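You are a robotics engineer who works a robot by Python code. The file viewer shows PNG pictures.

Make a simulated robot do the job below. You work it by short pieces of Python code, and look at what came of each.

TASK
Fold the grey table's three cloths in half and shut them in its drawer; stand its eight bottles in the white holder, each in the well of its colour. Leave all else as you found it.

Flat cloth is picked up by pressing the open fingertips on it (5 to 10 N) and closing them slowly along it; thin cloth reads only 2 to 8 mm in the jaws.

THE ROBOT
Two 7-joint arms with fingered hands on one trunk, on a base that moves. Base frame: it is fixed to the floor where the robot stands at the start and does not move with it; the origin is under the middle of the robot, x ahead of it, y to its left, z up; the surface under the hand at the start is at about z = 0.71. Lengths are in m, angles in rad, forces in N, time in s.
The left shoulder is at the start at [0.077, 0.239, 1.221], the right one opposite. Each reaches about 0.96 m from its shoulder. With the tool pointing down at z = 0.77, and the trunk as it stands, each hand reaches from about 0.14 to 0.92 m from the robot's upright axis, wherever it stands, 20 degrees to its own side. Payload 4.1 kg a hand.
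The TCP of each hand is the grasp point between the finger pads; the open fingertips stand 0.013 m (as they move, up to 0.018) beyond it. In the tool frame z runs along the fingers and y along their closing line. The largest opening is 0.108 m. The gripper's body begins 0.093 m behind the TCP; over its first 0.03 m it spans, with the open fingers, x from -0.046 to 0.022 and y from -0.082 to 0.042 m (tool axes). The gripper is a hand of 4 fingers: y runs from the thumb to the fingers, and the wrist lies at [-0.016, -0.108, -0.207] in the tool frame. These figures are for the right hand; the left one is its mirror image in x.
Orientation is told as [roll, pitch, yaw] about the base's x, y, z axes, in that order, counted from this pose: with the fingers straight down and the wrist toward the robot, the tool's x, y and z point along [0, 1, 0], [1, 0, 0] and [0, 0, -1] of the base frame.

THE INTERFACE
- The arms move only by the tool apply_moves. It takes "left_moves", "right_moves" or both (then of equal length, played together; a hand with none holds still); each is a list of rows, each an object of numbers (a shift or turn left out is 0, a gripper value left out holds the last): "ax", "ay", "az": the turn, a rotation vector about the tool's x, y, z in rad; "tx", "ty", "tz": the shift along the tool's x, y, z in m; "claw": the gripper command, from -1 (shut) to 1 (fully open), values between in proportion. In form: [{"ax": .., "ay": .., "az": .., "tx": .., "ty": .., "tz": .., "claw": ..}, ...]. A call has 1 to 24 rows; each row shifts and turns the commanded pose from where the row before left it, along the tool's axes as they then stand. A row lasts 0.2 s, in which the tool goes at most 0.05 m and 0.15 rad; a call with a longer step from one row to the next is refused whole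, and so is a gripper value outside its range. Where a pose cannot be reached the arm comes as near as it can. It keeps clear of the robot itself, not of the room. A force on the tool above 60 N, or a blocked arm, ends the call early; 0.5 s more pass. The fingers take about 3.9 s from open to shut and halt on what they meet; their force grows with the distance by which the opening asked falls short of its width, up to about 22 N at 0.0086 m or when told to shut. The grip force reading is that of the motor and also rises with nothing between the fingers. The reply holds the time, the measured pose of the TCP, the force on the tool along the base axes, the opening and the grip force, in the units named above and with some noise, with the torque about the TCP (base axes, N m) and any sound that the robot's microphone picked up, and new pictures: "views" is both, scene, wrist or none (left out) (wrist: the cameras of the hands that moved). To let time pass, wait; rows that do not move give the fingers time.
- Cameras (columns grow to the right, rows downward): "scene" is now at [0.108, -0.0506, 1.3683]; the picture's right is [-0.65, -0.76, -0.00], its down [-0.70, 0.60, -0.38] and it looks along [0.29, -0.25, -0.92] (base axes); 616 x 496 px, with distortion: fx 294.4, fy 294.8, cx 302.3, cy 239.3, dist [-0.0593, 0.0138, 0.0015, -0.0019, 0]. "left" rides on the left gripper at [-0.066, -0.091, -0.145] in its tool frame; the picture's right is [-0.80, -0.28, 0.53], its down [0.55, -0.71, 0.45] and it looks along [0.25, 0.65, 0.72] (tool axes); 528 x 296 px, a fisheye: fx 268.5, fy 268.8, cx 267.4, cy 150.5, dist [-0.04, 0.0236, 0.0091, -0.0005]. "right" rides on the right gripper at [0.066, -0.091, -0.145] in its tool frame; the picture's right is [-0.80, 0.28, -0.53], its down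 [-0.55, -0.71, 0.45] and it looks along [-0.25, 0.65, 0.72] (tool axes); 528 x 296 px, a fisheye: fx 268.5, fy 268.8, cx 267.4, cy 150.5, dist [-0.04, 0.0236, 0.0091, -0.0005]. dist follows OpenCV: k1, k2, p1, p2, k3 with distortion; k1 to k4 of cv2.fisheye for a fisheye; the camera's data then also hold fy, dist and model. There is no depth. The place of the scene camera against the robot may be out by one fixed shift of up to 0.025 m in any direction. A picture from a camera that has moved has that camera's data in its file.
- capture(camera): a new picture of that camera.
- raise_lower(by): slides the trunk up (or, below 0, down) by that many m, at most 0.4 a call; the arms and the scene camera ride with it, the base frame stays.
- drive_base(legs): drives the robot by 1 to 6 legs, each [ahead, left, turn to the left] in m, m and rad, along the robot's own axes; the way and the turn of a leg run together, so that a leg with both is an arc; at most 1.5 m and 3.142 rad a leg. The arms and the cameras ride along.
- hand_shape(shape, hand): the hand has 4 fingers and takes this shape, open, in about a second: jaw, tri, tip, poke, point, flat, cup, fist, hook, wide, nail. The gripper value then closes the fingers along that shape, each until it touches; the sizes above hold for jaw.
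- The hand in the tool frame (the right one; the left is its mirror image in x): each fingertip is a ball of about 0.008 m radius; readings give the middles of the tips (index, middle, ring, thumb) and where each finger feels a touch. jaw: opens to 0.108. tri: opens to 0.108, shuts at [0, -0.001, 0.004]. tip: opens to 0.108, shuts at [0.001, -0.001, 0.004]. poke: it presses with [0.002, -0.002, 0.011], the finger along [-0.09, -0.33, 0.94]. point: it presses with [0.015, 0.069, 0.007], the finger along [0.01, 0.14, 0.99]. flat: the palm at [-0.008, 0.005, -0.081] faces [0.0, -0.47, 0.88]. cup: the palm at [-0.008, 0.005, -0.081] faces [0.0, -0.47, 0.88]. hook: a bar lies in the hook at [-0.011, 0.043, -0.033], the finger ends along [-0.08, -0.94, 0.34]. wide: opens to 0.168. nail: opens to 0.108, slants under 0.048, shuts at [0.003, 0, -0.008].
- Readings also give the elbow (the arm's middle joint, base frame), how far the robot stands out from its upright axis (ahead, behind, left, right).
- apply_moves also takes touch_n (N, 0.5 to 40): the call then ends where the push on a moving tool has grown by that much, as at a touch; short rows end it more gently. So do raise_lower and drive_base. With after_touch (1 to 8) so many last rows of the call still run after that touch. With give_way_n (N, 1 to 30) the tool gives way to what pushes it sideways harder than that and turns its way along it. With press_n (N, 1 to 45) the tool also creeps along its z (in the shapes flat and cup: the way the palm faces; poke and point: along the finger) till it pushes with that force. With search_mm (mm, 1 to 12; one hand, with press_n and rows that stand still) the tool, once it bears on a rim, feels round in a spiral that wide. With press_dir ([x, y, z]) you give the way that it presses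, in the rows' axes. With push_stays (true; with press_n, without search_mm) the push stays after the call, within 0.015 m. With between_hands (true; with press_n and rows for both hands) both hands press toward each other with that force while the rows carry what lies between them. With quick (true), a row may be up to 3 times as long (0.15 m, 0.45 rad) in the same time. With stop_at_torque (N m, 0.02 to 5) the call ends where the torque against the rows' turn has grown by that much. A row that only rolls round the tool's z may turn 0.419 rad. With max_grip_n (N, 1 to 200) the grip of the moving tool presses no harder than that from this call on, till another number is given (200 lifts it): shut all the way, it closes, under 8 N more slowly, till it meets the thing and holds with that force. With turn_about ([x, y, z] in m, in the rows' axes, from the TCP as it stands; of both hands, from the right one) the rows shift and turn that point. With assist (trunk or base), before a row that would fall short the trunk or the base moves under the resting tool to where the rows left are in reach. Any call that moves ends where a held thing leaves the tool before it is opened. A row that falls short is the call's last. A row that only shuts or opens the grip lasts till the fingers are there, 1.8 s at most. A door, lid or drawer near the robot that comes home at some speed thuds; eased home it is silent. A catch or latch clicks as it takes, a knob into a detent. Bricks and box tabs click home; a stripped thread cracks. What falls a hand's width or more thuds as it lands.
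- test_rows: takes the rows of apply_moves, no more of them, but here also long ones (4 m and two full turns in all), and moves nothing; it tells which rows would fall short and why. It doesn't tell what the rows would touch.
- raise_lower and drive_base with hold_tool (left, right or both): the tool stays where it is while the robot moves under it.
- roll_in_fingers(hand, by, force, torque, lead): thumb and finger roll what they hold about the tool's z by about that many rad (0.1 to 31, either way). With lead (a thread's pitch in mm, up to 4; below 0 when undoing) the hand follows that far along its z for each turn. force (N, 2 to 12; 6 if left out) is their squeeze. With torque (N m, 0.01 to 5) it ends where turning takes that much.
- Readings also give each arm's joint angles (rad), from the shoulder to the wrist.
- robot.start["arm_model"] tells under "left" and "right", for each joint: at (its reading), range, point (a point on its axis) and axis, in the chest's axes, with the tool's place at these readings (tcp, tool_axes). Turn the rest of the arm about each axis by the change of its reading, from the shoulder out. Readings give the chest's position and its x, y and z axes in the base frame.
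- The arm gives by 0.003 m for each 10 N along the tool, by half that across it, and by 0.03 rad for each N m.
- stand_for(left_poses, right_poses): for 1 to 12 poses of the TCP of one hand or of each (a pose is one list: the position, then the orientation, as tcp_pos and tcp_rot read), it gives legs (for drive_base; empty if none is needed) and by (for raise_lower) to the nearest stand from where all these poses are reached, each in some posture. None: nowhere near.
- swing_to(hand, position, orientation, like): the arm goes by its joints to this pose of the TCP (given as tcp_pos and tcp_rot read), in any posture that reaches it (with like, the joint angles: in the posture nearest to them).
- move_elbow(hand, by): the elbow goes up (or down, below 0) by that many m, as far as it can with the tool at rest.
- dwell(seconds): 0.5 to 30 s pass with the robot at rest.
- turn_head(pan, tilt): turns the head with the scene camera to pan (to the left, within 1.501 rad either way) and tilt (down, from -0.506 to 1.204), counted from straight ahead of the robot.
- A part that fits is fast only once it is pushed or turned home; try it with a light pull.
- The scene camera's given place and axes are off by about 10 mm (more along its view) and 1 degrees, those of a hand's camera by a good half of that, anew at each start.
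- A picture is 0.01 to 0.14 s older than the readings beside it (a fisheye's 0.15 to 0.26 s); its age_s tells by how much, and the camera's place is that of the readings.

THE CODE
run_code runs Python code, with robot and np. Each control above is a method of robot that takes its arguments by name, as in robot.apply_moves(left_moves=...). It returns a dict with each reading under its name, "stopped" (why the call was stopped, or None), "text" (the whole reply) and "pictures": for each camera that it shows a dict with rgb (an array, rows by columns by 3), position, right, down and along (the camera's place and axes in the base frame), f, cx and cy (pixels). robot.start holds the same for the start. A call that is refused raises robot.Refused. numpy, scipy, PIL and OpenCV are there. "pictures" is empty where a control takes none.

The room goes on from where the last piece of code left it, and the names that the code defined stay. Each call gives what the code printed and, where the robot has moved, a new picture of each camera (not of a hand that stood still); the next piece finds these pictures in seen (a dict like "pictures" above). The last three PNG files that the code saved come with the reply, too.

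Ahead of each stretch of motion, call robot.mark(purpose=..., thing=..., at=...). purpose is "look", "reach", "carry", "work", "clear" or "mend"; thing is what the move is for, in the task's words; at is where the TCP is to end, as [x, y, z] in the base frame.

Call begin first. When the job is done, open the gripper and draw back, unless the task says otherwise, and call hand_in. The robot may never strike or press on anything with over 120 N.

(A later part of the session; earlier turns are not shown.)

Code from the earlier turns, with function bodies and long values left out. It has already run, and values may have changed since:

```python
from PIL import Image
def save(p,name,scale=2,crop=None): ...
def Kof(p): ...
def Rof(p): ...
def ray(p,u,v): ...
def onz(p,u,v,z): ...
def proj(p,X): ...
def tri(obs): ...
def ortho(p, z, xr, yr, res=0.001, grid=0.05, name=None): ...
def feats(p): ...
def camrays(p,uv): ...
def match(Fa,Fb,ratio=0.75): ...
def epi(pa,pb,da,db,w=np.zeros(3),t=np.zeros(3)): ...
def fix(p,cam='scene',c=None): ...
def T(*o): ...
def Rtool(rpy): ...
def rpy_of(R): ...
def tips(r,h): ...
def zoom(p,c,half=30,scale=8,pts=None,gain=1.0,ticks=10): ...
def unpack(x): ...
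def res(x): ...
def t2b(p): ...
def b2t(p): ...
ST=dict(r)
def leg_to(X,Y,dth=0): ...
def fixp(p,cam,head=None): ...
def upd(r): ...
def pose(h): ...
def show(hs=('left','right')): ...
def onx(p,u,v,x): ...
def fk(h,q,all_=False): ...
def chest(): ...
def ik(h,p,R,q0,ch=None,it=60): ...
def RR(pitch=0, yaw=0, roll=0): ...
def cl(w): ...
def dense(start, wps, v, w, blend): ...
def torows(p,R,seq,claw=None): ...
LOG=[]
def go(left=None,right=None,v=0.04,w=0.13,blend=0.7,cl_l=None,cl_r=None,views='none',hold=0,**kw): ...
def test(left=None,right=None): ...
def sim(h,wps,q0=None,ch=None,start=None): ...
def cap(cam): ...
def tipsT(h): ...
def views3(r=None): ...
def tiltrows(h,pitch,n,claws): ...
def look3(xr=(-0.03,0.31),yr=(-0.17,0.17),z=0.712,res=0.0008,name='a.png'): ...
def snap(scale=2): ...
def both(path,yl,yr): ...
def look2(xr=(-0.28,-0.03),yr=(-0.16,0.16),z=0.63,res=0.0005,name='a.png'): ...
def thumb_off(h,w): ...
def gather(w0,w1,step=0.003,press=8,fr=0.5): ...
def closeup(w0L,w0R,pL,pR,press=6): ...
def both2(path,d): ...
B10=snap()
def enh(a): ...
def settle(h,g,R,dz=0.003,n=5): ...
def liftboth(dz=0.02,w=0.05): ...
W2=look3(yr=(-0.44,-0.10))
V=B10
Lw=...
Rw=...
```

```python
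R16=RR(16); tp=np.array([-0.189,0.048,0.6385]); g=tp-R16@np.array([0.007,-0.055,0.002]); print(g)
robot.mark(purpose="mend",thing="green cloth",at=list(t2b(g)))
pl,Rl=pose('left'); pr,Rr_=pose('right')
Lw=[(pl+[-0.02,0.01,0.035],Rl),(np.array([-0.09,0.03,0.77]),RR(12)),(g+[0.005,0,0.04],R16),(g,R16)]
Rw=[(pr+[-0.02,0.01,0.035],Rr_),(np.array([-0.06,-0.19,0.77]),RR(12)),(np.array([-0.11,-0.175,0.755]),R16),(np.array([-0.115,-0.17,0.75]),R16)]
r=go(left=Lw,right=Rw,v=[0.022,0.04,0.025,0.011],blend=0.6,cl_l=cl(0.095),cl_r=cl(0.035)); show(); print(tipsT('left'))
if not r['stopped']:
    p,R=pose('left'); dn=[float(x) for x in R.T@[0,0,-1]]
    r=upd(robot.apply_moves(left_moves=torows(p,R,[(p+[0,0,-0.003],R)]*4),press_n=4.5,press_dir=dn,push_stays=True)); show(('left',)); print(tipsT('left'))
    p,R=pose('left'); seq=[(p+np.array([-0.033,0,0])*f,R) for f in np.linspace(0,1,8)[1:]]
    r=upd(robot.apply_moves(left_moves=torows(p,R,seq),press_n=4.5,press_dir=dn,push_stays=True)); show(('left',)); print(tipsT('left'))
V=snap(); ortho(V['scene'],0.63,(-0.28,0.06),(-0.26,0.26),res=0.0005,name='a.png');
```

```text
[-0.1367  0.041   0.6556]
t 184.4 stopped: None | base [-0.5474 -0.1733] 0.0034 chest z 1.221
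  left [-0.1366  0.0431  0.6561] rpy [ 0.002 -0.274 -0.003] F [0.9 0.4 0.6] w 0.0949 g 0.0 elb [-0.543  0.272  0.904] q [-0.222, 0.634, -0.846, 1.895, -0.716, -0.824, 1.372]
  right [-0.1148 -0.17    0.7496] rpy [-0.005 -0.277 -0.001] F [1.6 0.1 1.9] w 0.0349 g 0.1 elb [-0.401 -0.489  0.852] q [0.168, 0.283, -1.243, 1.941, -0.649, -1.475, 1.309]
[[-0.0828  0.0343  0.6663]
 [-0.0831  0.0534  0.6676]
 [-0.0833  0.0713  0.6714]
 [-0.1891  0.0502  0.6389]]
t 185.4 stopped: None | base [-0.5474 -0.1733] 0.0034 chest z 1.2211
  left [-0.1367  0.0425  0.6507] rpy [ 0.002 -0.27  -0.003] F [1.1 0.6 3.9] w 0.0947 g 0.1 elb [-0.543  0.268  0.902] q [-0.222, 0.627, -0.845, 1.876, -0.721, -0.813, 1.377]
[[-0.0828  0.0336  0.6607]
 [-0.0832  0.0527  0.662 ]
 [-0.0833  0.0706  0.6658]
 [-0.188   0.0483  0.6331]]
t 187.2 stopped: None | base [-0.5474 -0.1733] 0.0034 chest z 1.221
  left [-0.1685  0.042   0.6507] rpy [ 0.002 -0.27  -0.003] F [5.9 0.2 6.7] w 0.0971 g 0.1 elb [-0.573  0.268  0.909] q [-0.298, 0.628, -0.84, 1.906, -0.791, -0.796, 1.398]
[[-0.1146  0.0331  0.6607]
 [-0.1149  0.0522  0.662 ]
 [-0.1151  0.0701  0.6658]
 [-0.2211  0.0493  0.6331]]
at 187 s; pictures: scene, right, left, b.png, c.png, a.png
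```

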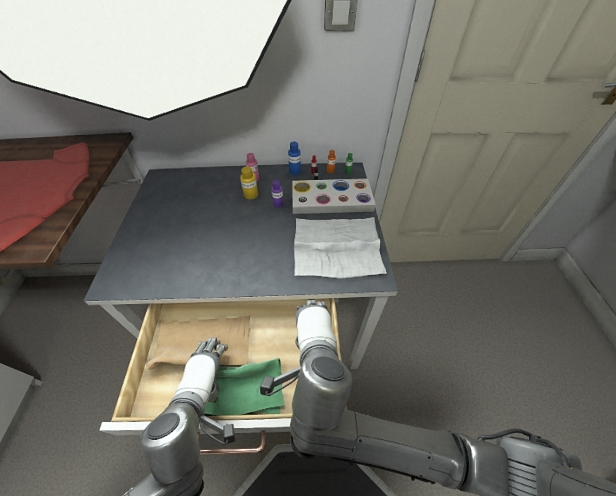

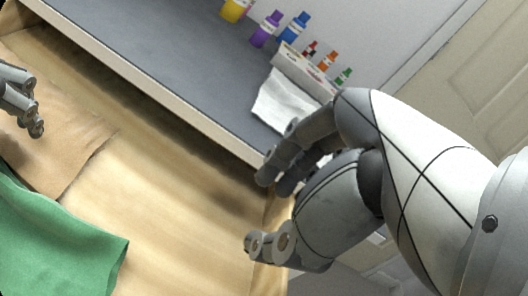

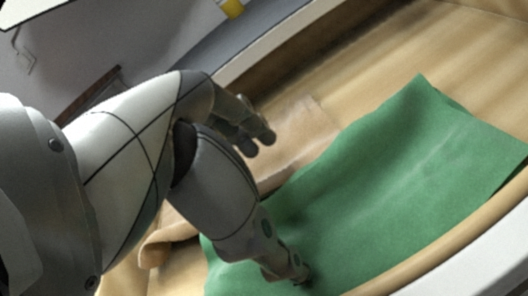

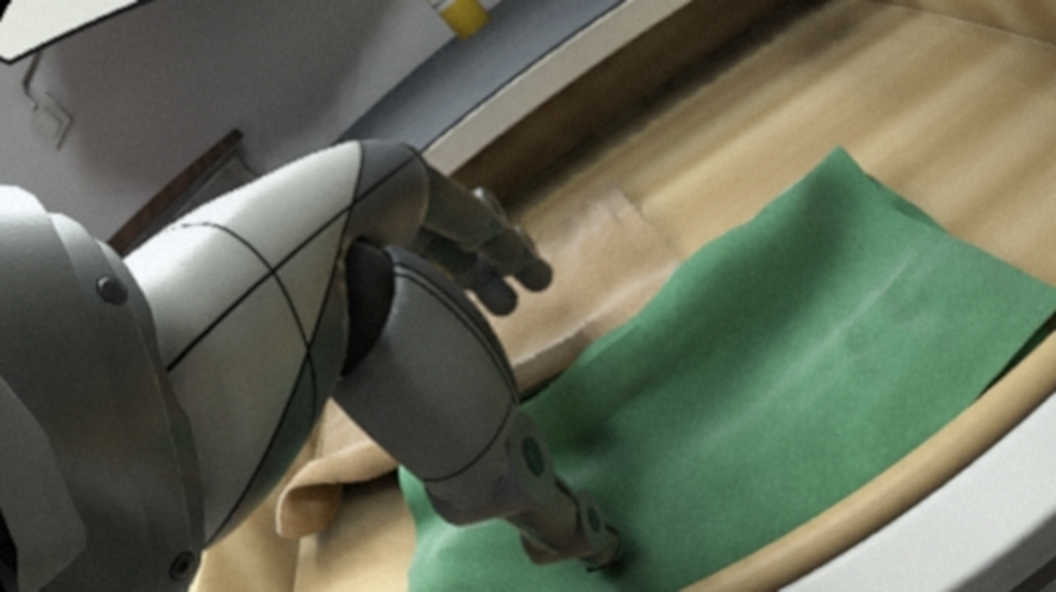

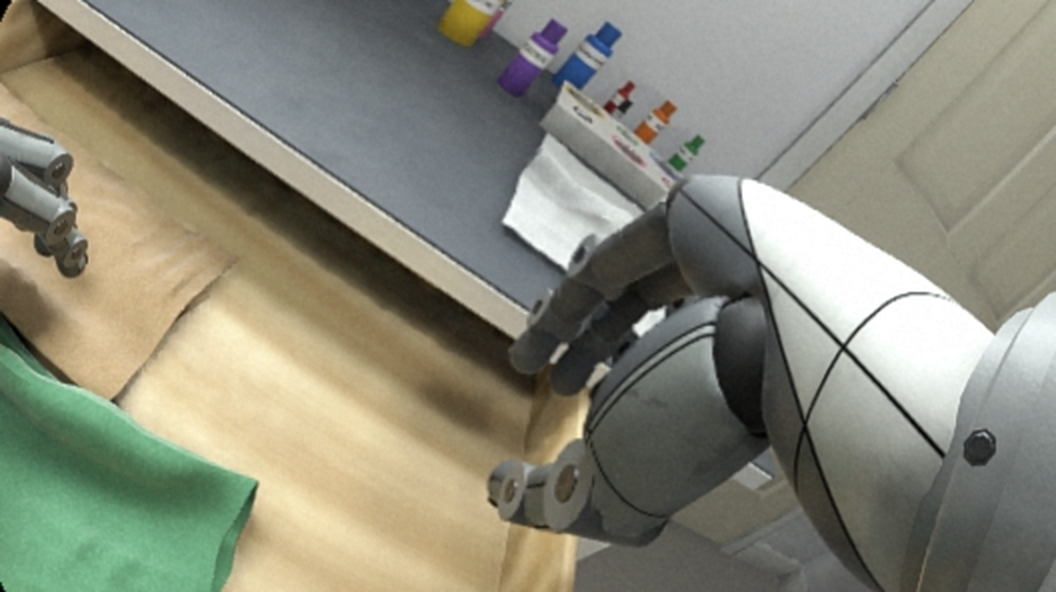

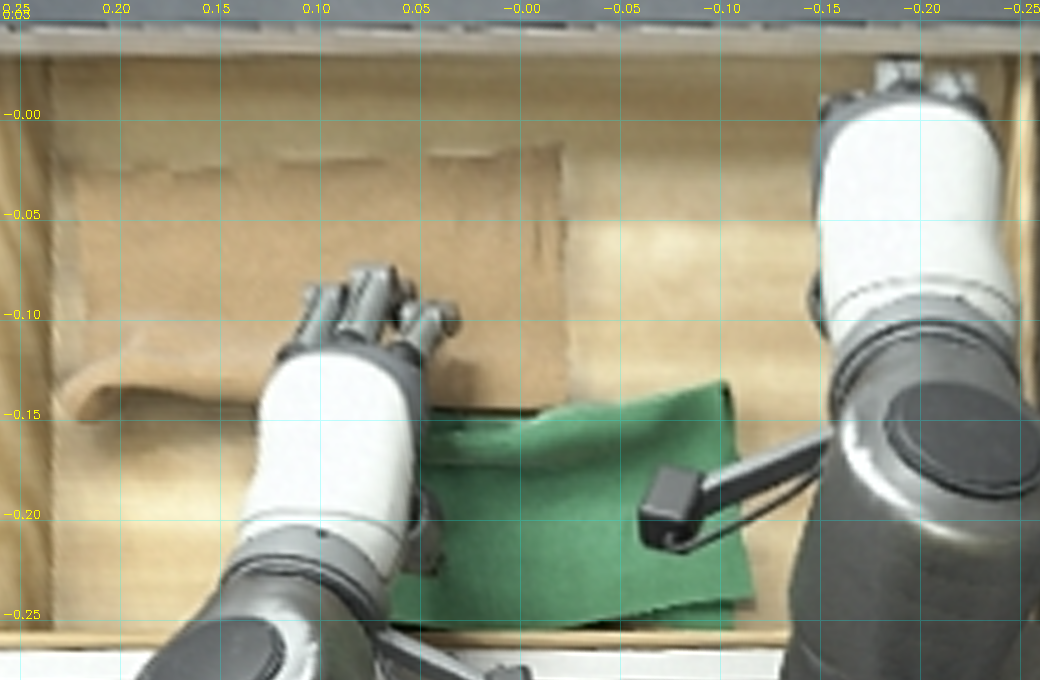

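```python
RpL=RR(-3,14); RpR=RR(-3,0)
tipL=np.array([-0.029,0.194,0.66]); tipR=np.array([-0.019,0.002,0.66])
gl=tipL-RpL@np.array([-0.015,0.069,0.007]); gr=tipR-RpR@np.array([0.015,0.069,0.007]); print(gl,gr)
robot.mark(purpose="mend",thing="brown cloth",at=list(t2b(gl-[0,0,0.035])))
pl,Rl=pose('left'); pr,Rr_=pose('right')
hl=gl+[-0.025,-0.003,0.055]; hr=gr+[-0.025,0,0.055]
r=go(left=[(pl+[0.003,0,0.04],Rl),(np.array([-0.14,0.13,0.72]),RR(4,8)),(hl,RpL)],right=[(pr+[0,0.01,0],Rr_),(np.array([-0.115,-0.085,0.735]),RR(4)),(hr,RpR)],v=[0.014,0.028,0.022],blend=0.6); show()
r=upd(robot.hand_shape(shape='point',hand='left')); r=upd(robot.hand_shape(shape='point',hand='right')); show(); print(ST['left_fingertips'],ST['right_fingertips']); print(tipsT('left'),tipsT('right'))
V=T1=look2(xr=(-0.27,0.03),yr=(-0.06,0.26),z=0.626); save(V['left'],'b.png',2); save(V['right'],'c.png',2)
```

```text
[-0.0991  0.192   0.6706] [-0.0875 -0.013   0.6706]
t 190.1 stopped: None | base [-0.5474 -0.1733] 0.0034 chest z 1.2208
  left [-0.1255  0.19    0.7235] rpy [0.    0.047 0.245] F [1.  0.  0.6] w 0.0926 g 0.1 elb [-0.502  0.37   0.989] q [-0.145, 0.97, -0.654, 2.171, 0.033, -1.138, 1.253]
  right [-0.113  -0.0131  0.7263] rpy [0.    0.049 0.002] F [-0.2 -1.2  0.5] w 0.0349 g 0.1 elb [-0.316 -0.346  0.877] q [0.431, -0.07, -1.274, 1.587, -0.209, -1.642, 1.381]
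t 193.3 stopped: None | base [-0.5474 -0.1733] 0.0034 chest z 1.2208
  left [-0.1255  0.1899  0.7232] rpy [0.    0.047 0.245] F [1.1 0.  0.8] w 0.1037 g 0.0 elb [-0.502  0.37   0.989] q [-0.145, 0.97, -0.654, 2.171, 0.033, -1.136, 1.253]
  right [-0.1127 -0.0129  0.7264] rpy [0.002 0.049 0.002] F [-0.6 -1.1  0.7] w 0.0 g 0.1 elb [-0.316 -0.346  0.877] q [0.431, -0.07, -1.274, 1.588, -0.211, -1.641, 1.379]
[[-0.0149, 0.0681, 0.0], [0.0103, -0.0082, -0.06], [0.0269, -0.0108, -0.0681], [-0.0107, 0.0343, -0.0296]] [[0.0153, 0.068, 0.0007], [-0.0101, -0.0093, -0.0554], [-0.0268, -0.0112, -0.0639], [0.011, 0.0365, -0.0306]]
[[-0.0559  0.192   0.72  ]
 [-0.1332  0.1986  0.7835]
 [-0.1394  0.2142  0.7917]
 [-0.0883  0.1882  0.7512]] [[-0.0449  0.0025  0.7224]
 [-0.1193 -0.0231  0.7822]
 [-0.1207 -0.0399  0.7907]
 [-0.0748 -0.0019  0.7552]]
at 193 s; pictures: scene, right, left, a.png, b.png, c.png
```

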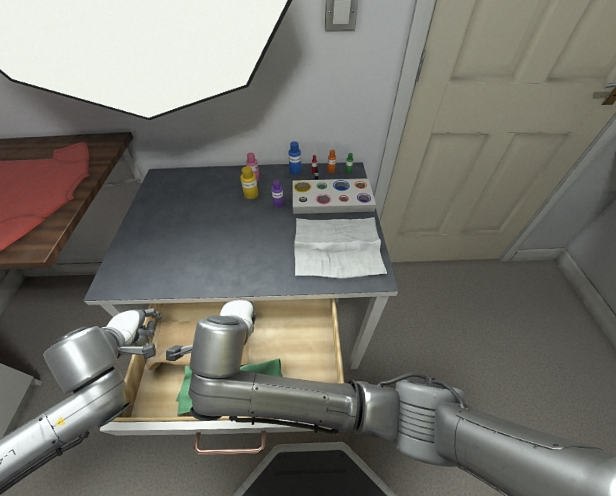

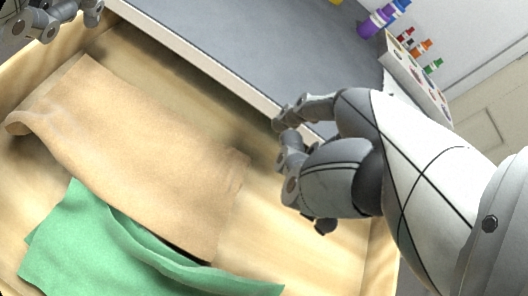

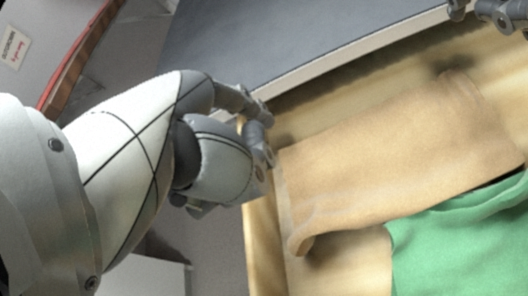

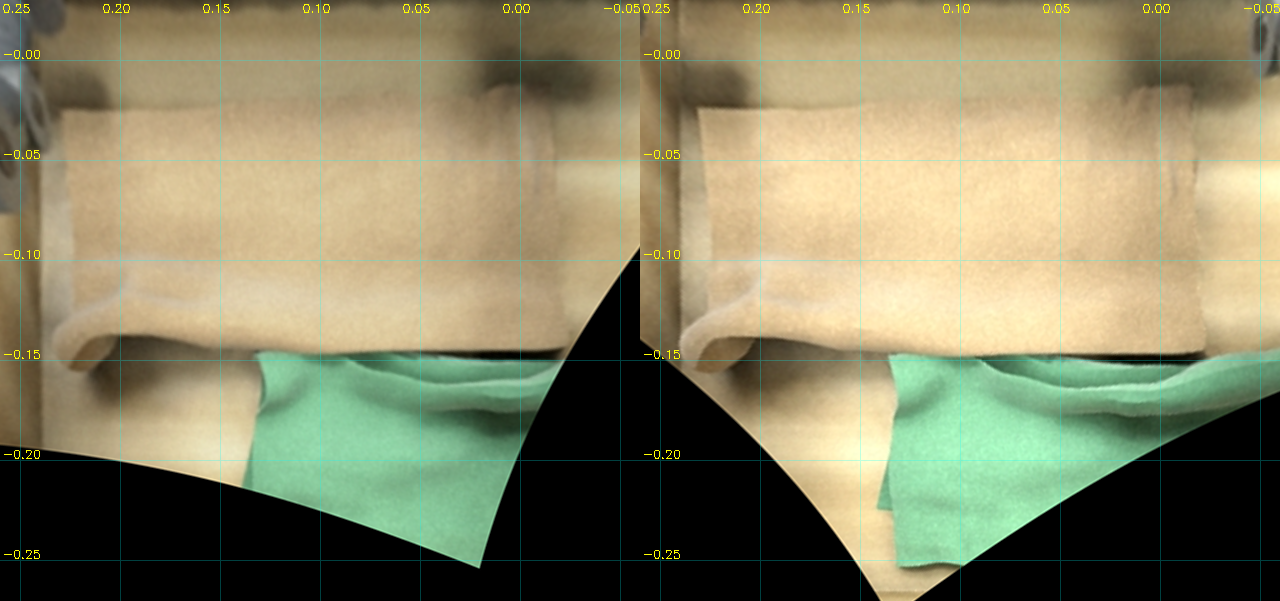

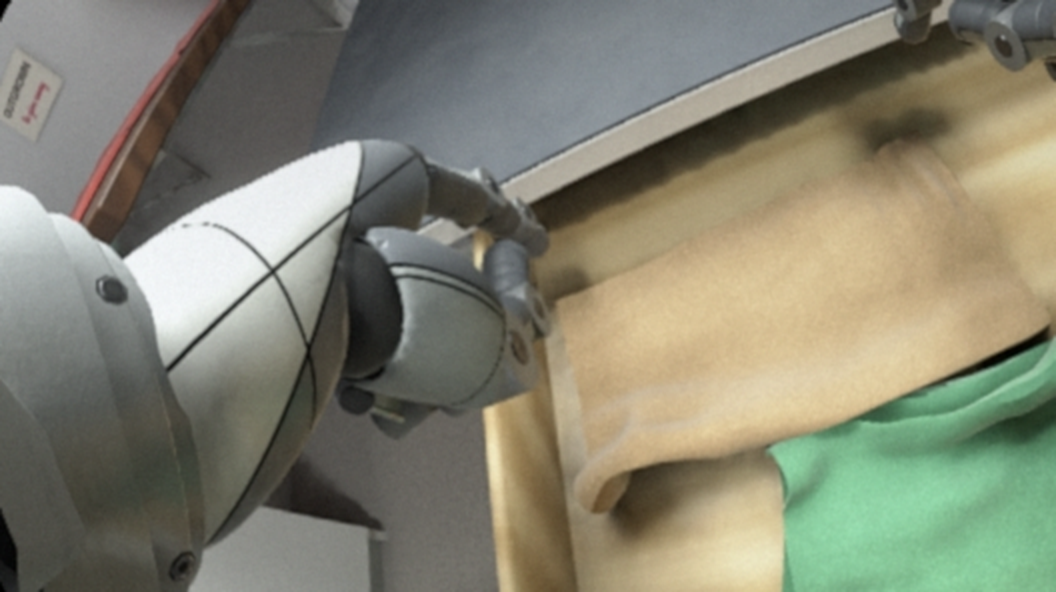

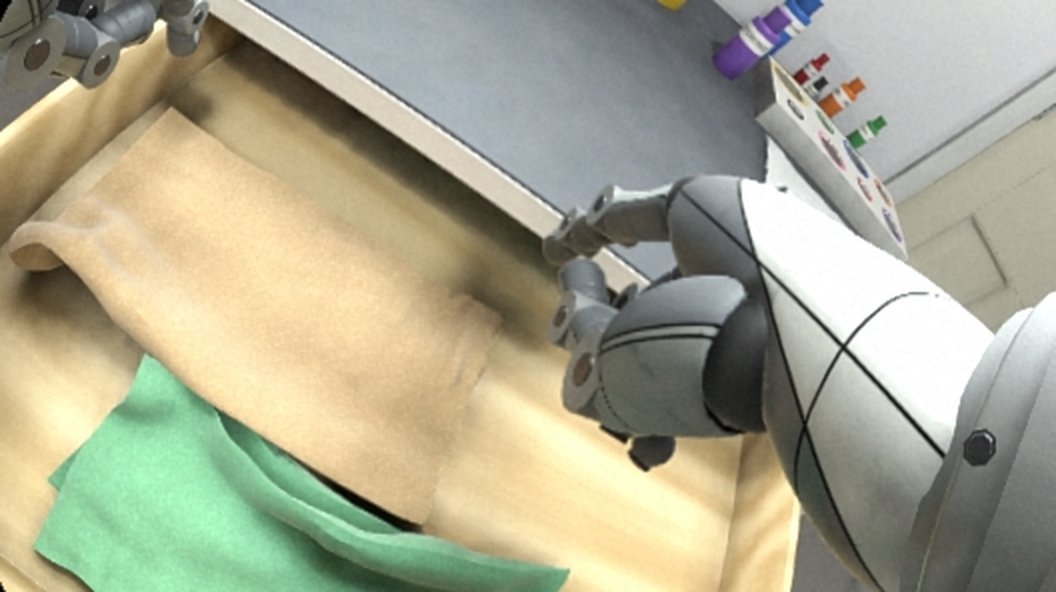

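```python
import inspect, time
show(['left','right'])
S=snap()
print(S.keys())
```

```text
t 193.3 stopped: None | base [-0.5474 -0.1733] 0.0034 chest z 1.2208
  left [-0.1255  0.1899  0.7232] rpy [0.    0.047 0.245] F [1.1 0.  0.8] w 0.1037 g 0.0 elb [-0.502  0.37   0.989] q [-0.145, 0.97, -0.654, 2.171, 0.033, -1.136, 1.253]
  right [-0.1127 -0.0129  0.7264] rpy [0.002 0.049 0.002] F [-0.6 -1.1  0.7] w 0.0 g 0.1 elb [-0.316 -0.346  0.877] q [0.431, -0.07, -1.274, 1.588, -0.211, -1.641, 1.379]
dict_keys(['scene', 'left', 'right'])
at 193 s; pictures: b.png, c.png
```

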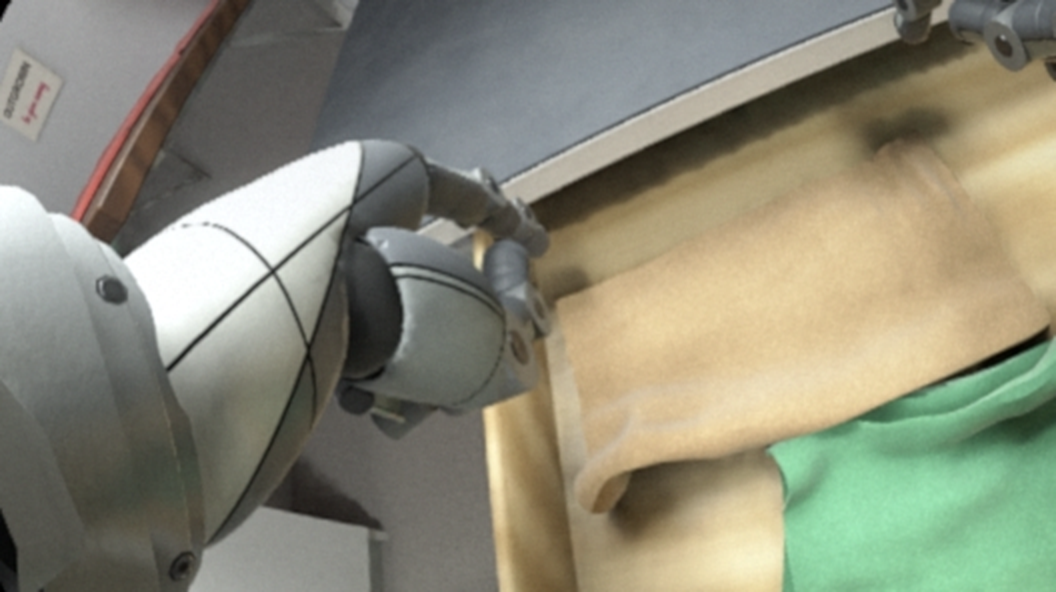

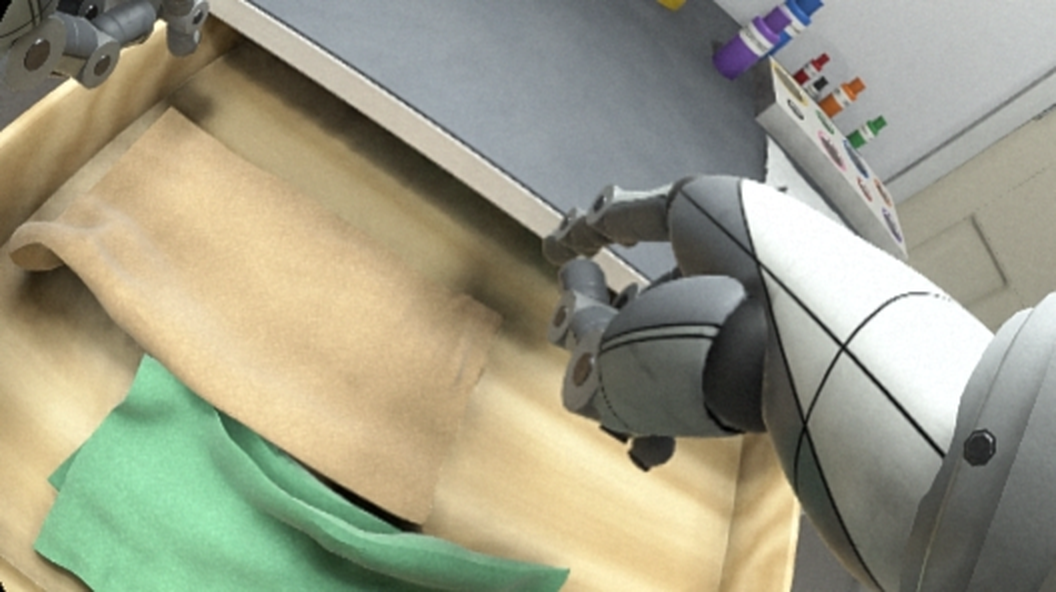

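```python
oL=ortho(S['left'],0.627,(-0.28,0.06),(-0.14,0.26),0.0005,0.05,'a.png')
oR=ortho(S['right'],0.627,(-0.28,0.06),(-0.14,0.26),0.0005,0.05,'b.png')
oS=ortho(S['scene'],0.627,(-0.28,0.06),(-0.14,0.26),0.0005,0.05,'c.png')
print(tipsT('left'),tipsT('right'))
```

```text
[[-0.0559  0.192   0.72  ]
 [-0.1332  0.1986  0.7835]
 [-0.1394  0.2142  0.7917]
 [-0.0883  0.1882  0.7512]] [[-0.0449  0.0025  0.7224]
 [-0.1193 -0.0231  0.7822]
 [-0.1207 -0.0399  0.7907]
 [-0.0748 -0.0019  0.7552]]
at 193 s; pictures: a.png, b.png, c.png
```

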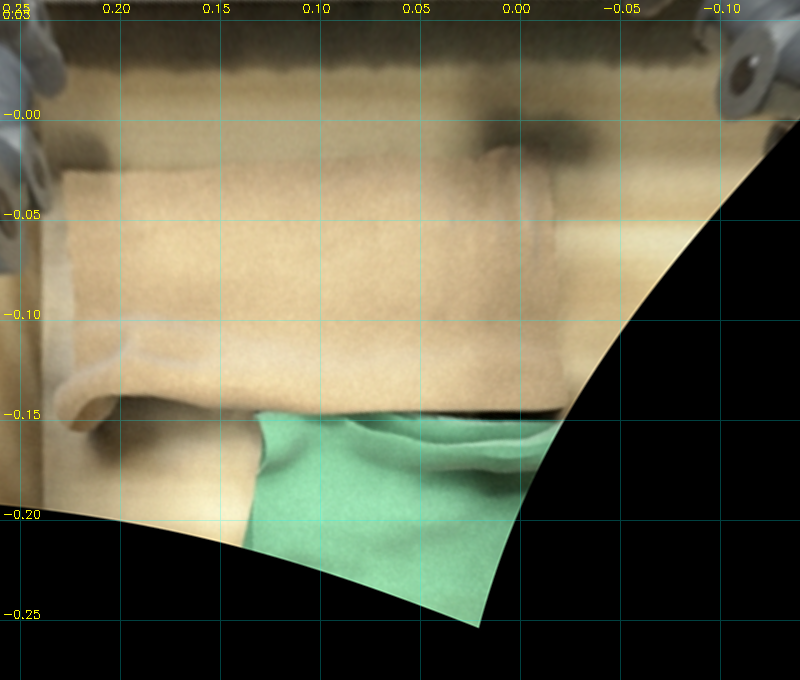

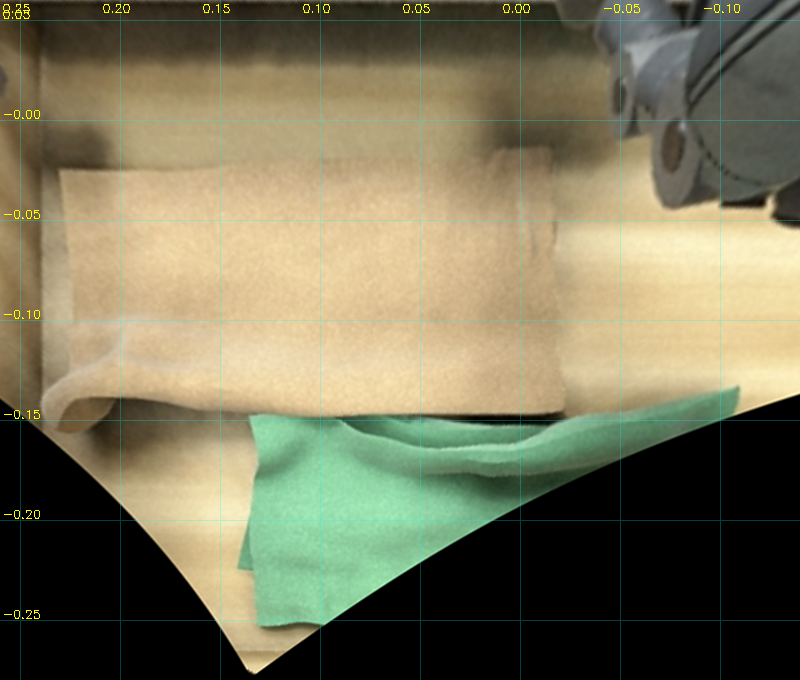

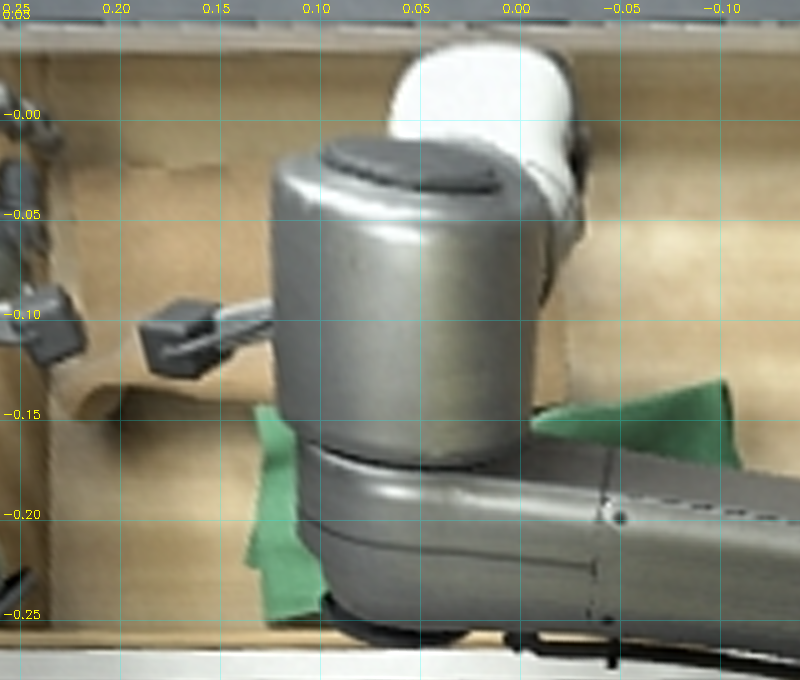

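```python
tLl=np.array([-0.0149,0.068,0.0]); tRl=np.array([0.0153,0.068,0.0007])
def tcp_for(tip,R,loc): return np.array(tip)-R@loc
gL=tcp_for((-0.030,0.194,0.637),RpL,tLl); gR=tcp_for((-0.020,0.002,0.637),RpR,tRl)
mL=tcp_for((-0.036,0.194,0.675),RpL,tLl); mR=tcp_for((-0.028,0.002,0.675),RpR,tRl)
robot.mark(purpose='reach',thing='brown cloth',at=list(t2b(gR)))
r=go(left=[(mL,RpL),(gL,RpL)],right=[(mR,RpR),(gR,RpR)],v=[0.025,0.012],touch_n=8)
show(); print(tipsT('left')[0],tipsT('right')[0])
print(RpL.T@np.array([0,0,-1.]),RpR.T@np.array([0,0,-1.]))
S=snap()
oL=ortho(S['left'],0.627,(-0.20,0.04),(-0.10,0.26),0.0005,0.05,'a.png')
```

```text
t 197.3 stopped: None | base [-0.5474 -0.1733] 0.0034 chest z 1.2206
  left [-0.0993  0.1915  0.6412] rpy [0.    0.047 0.245] F [ 0.3  1.3 -1.3] w 0.1037 g 0.1 elb [-0.487  0.335  0.948] q [-0.089, 0.836, -0.705, 1.883, -0.033, -0.969, 1.234]
  right [-0.088  -0.0128  0.6415] rpy [-0.002  0.058  0.002] F [-0.6 -0.9  1.1] w 0.0 g 0.1 elb [-0.275 -0.354  0.896] q [0.562, -0.028, -1.44, 1.34, -0.061, -1.412, 1.606]
[-0.0297  0.1936  0.638 ] [-0.0202  0.0026  0.6368]
[0.     0.0523 0.9986] [0.     0.0523 0.9986]
at 197 s; pictures: scene, right, left, b.png, c.png, a.png
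```

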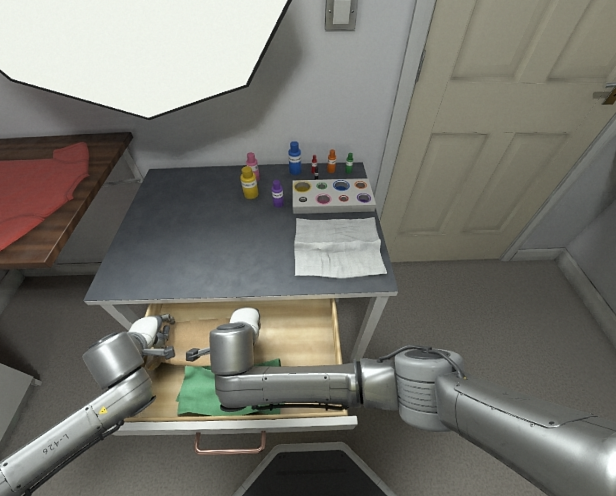

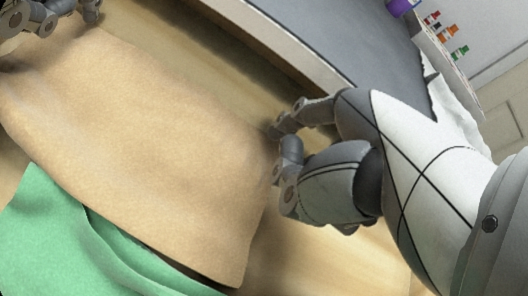

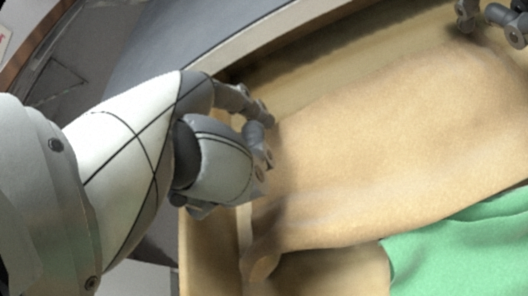

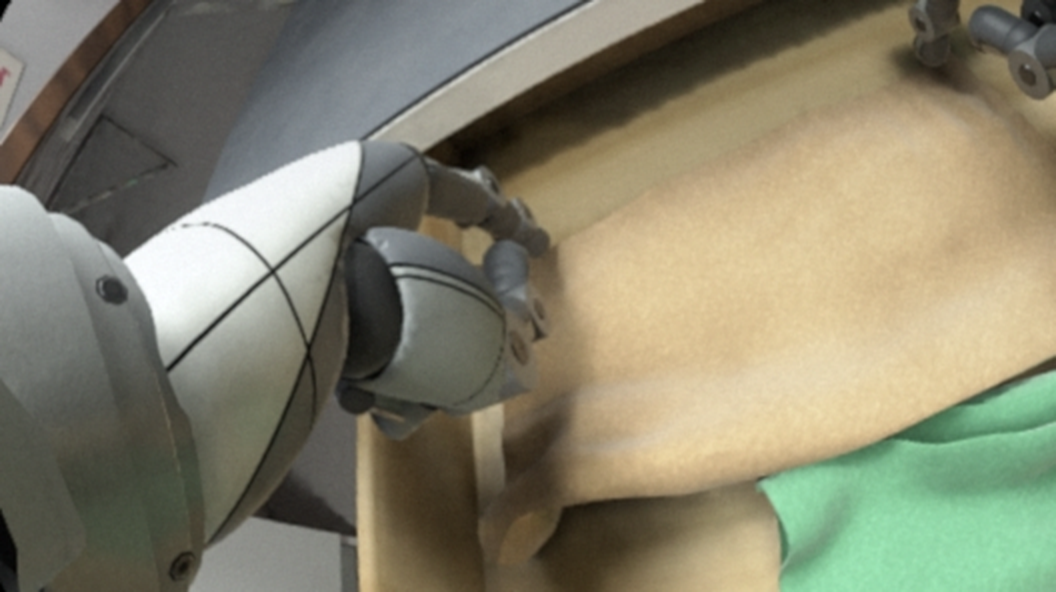

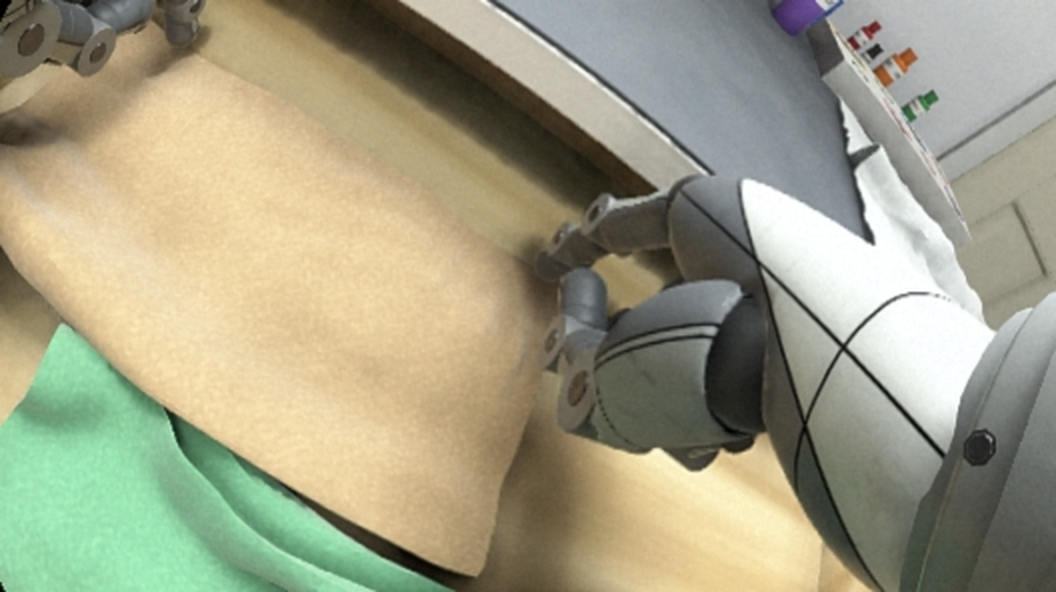

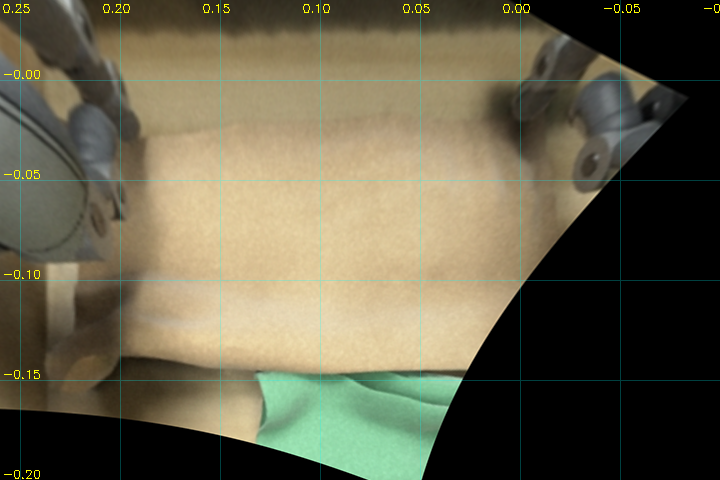

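```python
pL,RL=pose('left'); pR,RRt=pose('right')
def rows_base(R,steps):
    return [dict(zip(('tx','ty','tz'),map(float,R.T@np.array(s)))) for s in steps]
stL=[(0,0,-0.002),(0,0,-0.002),(0,0,0),(0,0,0)]+[(-0.004,0,0)]*6
stR=[(0,0,-0.0015),(0,0,-0.0015),(0,0,0),(0,0,0)]+[(-0.0045,0,0)]*6
robot.mark(purpose='work',thing='brown cloth',at=list(t2b(pR+np.array([-0.027,0,-0.005]))))
r=upd(robot.apply_moves(left_moves=rows_base(RL,stL),right_moves=rows_base(RRt,stR),press_n=4,press_dir=[0,0.0523,0.9986]))
show(); print(tipsT('left')[0],tipsT('right')[0])
S=snap()
oL=ortho(S['left'],0.627,(-0.20,0.04),(-0.10,0.26),0.0005,0.05,'a.png')
```

```text
t 199.8 stopped: None | base [-0.5474 -0.1733] 0.0034 chest z 1.2207
  left [-0.1214  0.1914  0.6321] rpy [-0.004  0.031  0.243] F [ 4.5 -0.3  4.8] w 0.0 g 0.1 elb [-0.51   0.331  0.946] q [-0.155, 0.822, -0.689, 1.885, -0.103, -0.93, 1.25]
  right [-0.1153 -0.0135  0.6339] rpy [-0.     0.052  0.002] F [ 0.7 -0.1  3.1] w 0.1037 g 0.0 elb [-0.292 -0.357  0.886] q [0.511, -0.026, -1.47, 1.367, -0.112, -1.431, 1.63]
[-0.0517  0.1934  0.63  ] [-0.0475  0.0016  0.6321]
at 200 s; pictures: scene, right, left, b.png, c.png, a.png
```

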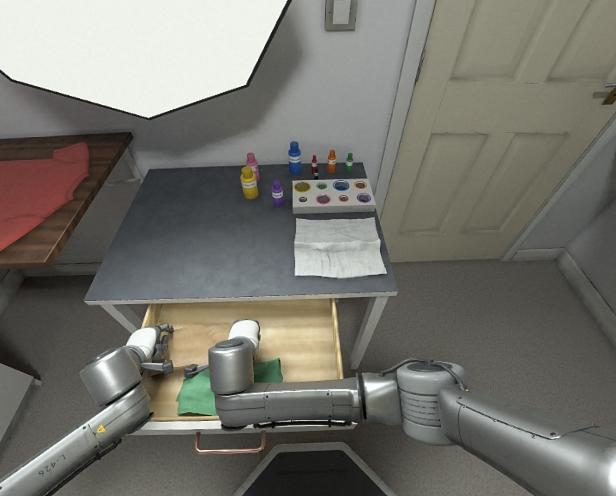

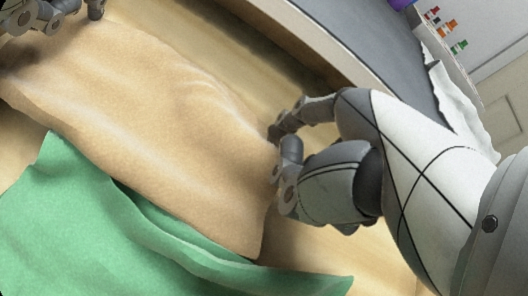

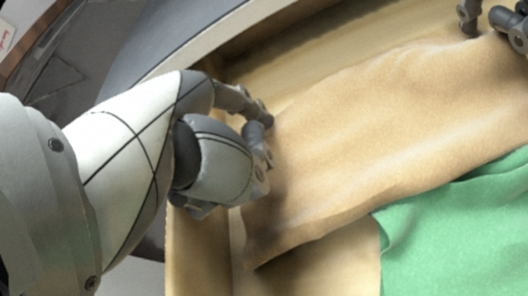

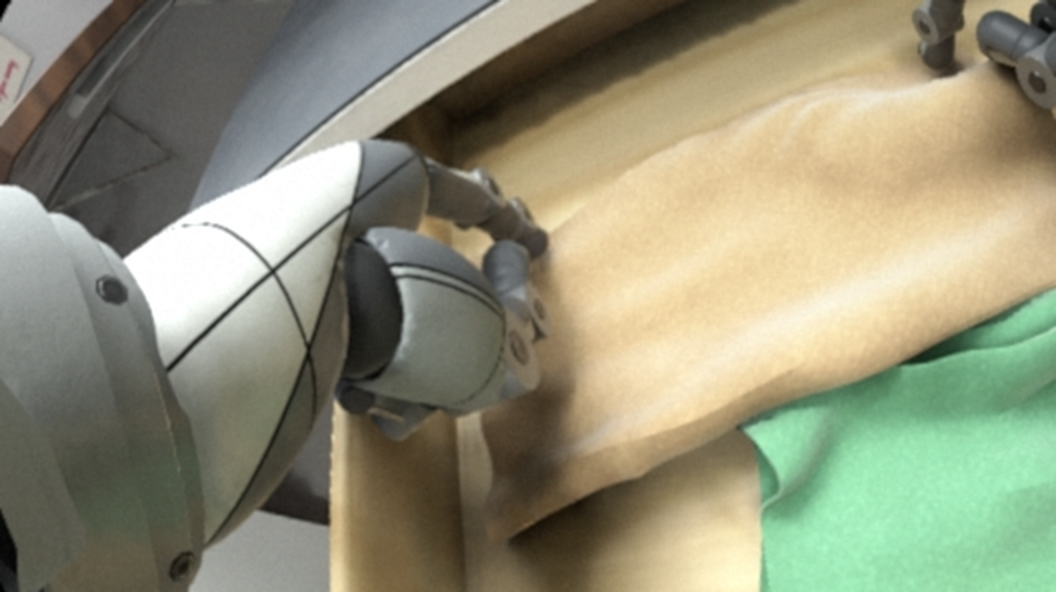

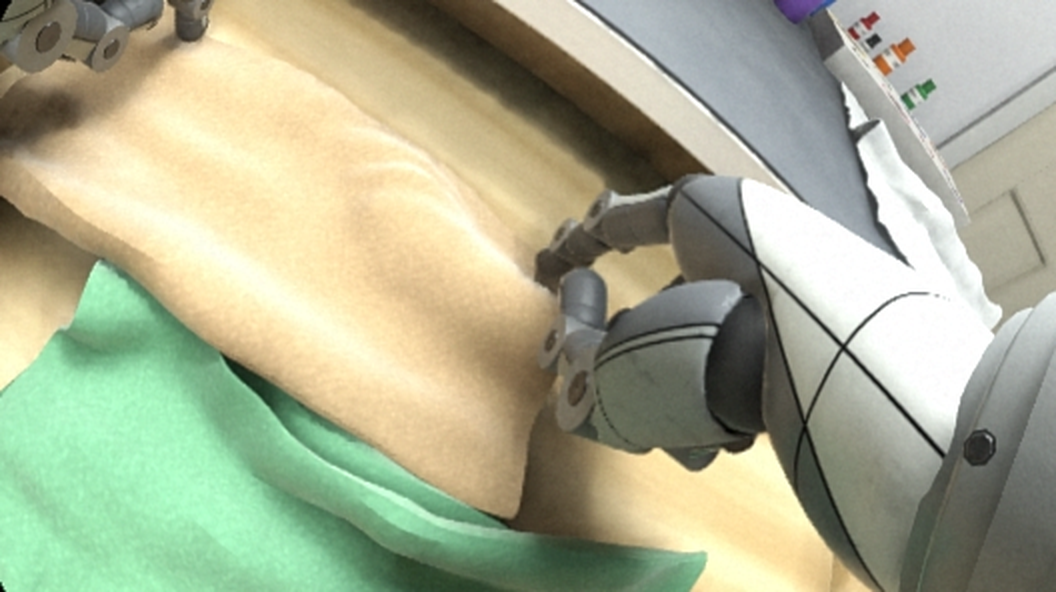

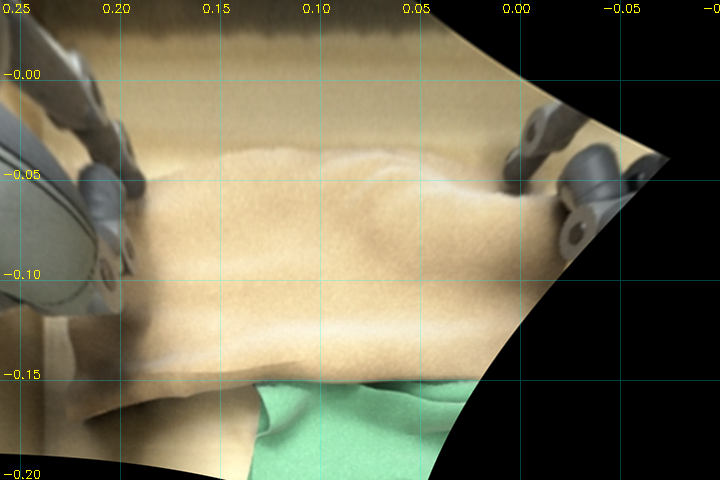

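```python
pL,RL=pose('left'); pR,RRt=pose('right')
eL=np.array([-0.125,0.185,0.745]); eR=np.array([-0.115,-0.03,0.745])
robot.mark(purpose='clear',thing='brown cloth',at=list(t2b(eR)))
r=go(left=[(pL+[0,0,0.02],RpL),(eL,RR(0,8))],right=[(pR+[0,0,0.02],RpR),(eR,RR(0,0))],v=[0.008,0.03])
show()
S=snap()
oL=ortho(S['left'],0.627,(-0.28,0.06),(-0.14,0.26),0.0005,0.05,'a.png')
```

```text
t 202.1 stopped: None | base [-0.5474 -0.1733] 0.0034 chest z 1.221
  left [-0.1252  0.1853  0.7423] rpy [0.    0.019 0.137] F [1.6 0.1 0.3] w 0.0 g 0.2 elb [-0.503  0.382  1.006] q [-0.155, 1.023, -0.649, 2.22, 0.045, -1.077, 1.192]
  right [-0.114  -0.0295  0.7442] rpy [-0.004  0.005  0.001] F [-0.2 -0.3 -1.1] w 0.0 g 0.0 elb [-0.272 -0.376  0.895] q [0.552, 0.03, -1.393, 1.707, -0.115, -1.717, 1.531]
at 202 s; pictures: scene, right, left, b.png, c.png, a.png
```

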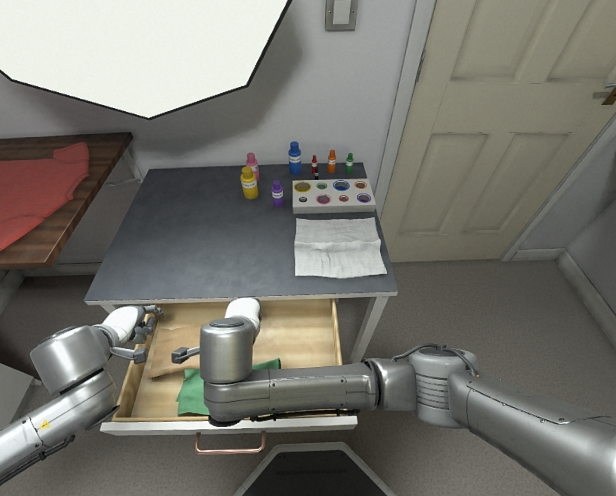

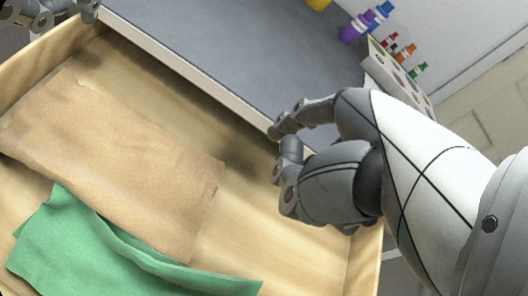

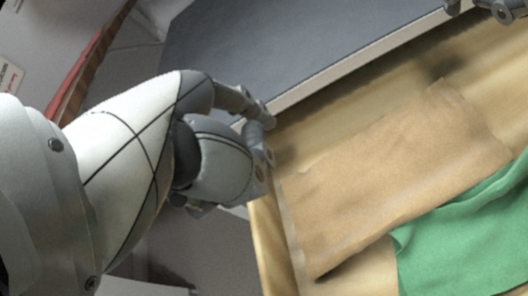

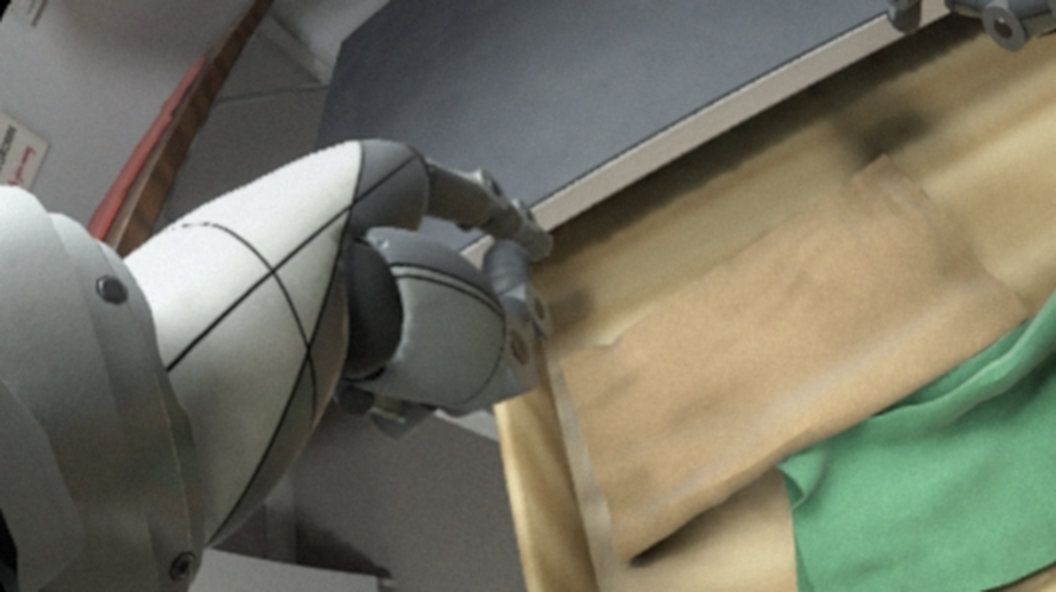

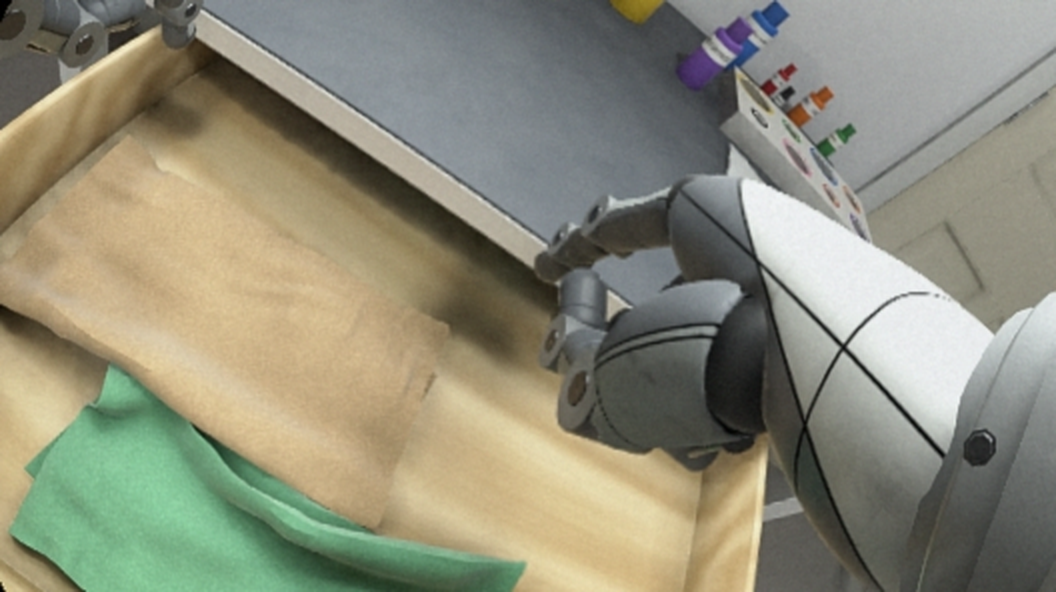

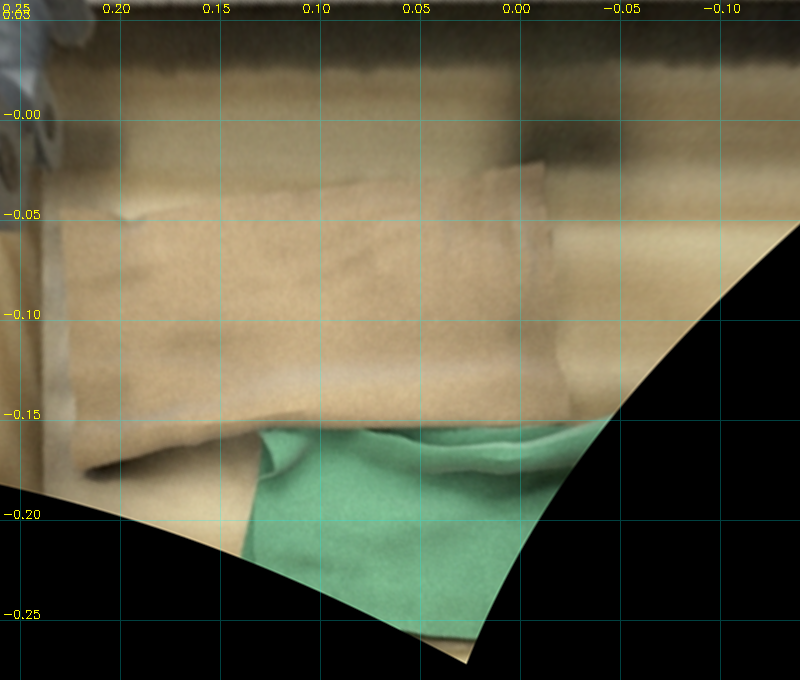

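```python
z1=zoom(S['right'],(212,185),35,10,gain=1.3); save(z1,'a.png') if z1 is not None else None
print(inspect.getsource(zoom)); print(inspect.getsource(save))
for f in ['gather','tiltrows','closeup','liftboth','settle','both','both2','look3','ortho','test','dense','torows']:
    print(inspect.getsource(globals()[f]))
oS=ortho(S['scene'],0.712,(0.0,0.34),(-0.45,-0.10),0.0005,0.05,'b.png')
```

```text
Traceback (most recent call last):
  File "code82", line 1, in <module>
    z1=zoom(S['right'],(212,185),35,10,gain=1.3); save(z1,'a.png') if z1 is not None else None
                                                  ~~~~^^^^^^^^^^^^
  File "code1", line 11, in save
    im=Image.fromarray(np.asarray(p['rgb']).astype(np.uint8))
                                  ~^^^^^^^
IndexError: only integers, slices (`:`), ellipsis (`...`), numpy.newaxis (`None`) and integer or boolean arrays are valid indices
at 202 s; pictures: none, as the robot has not moved
```

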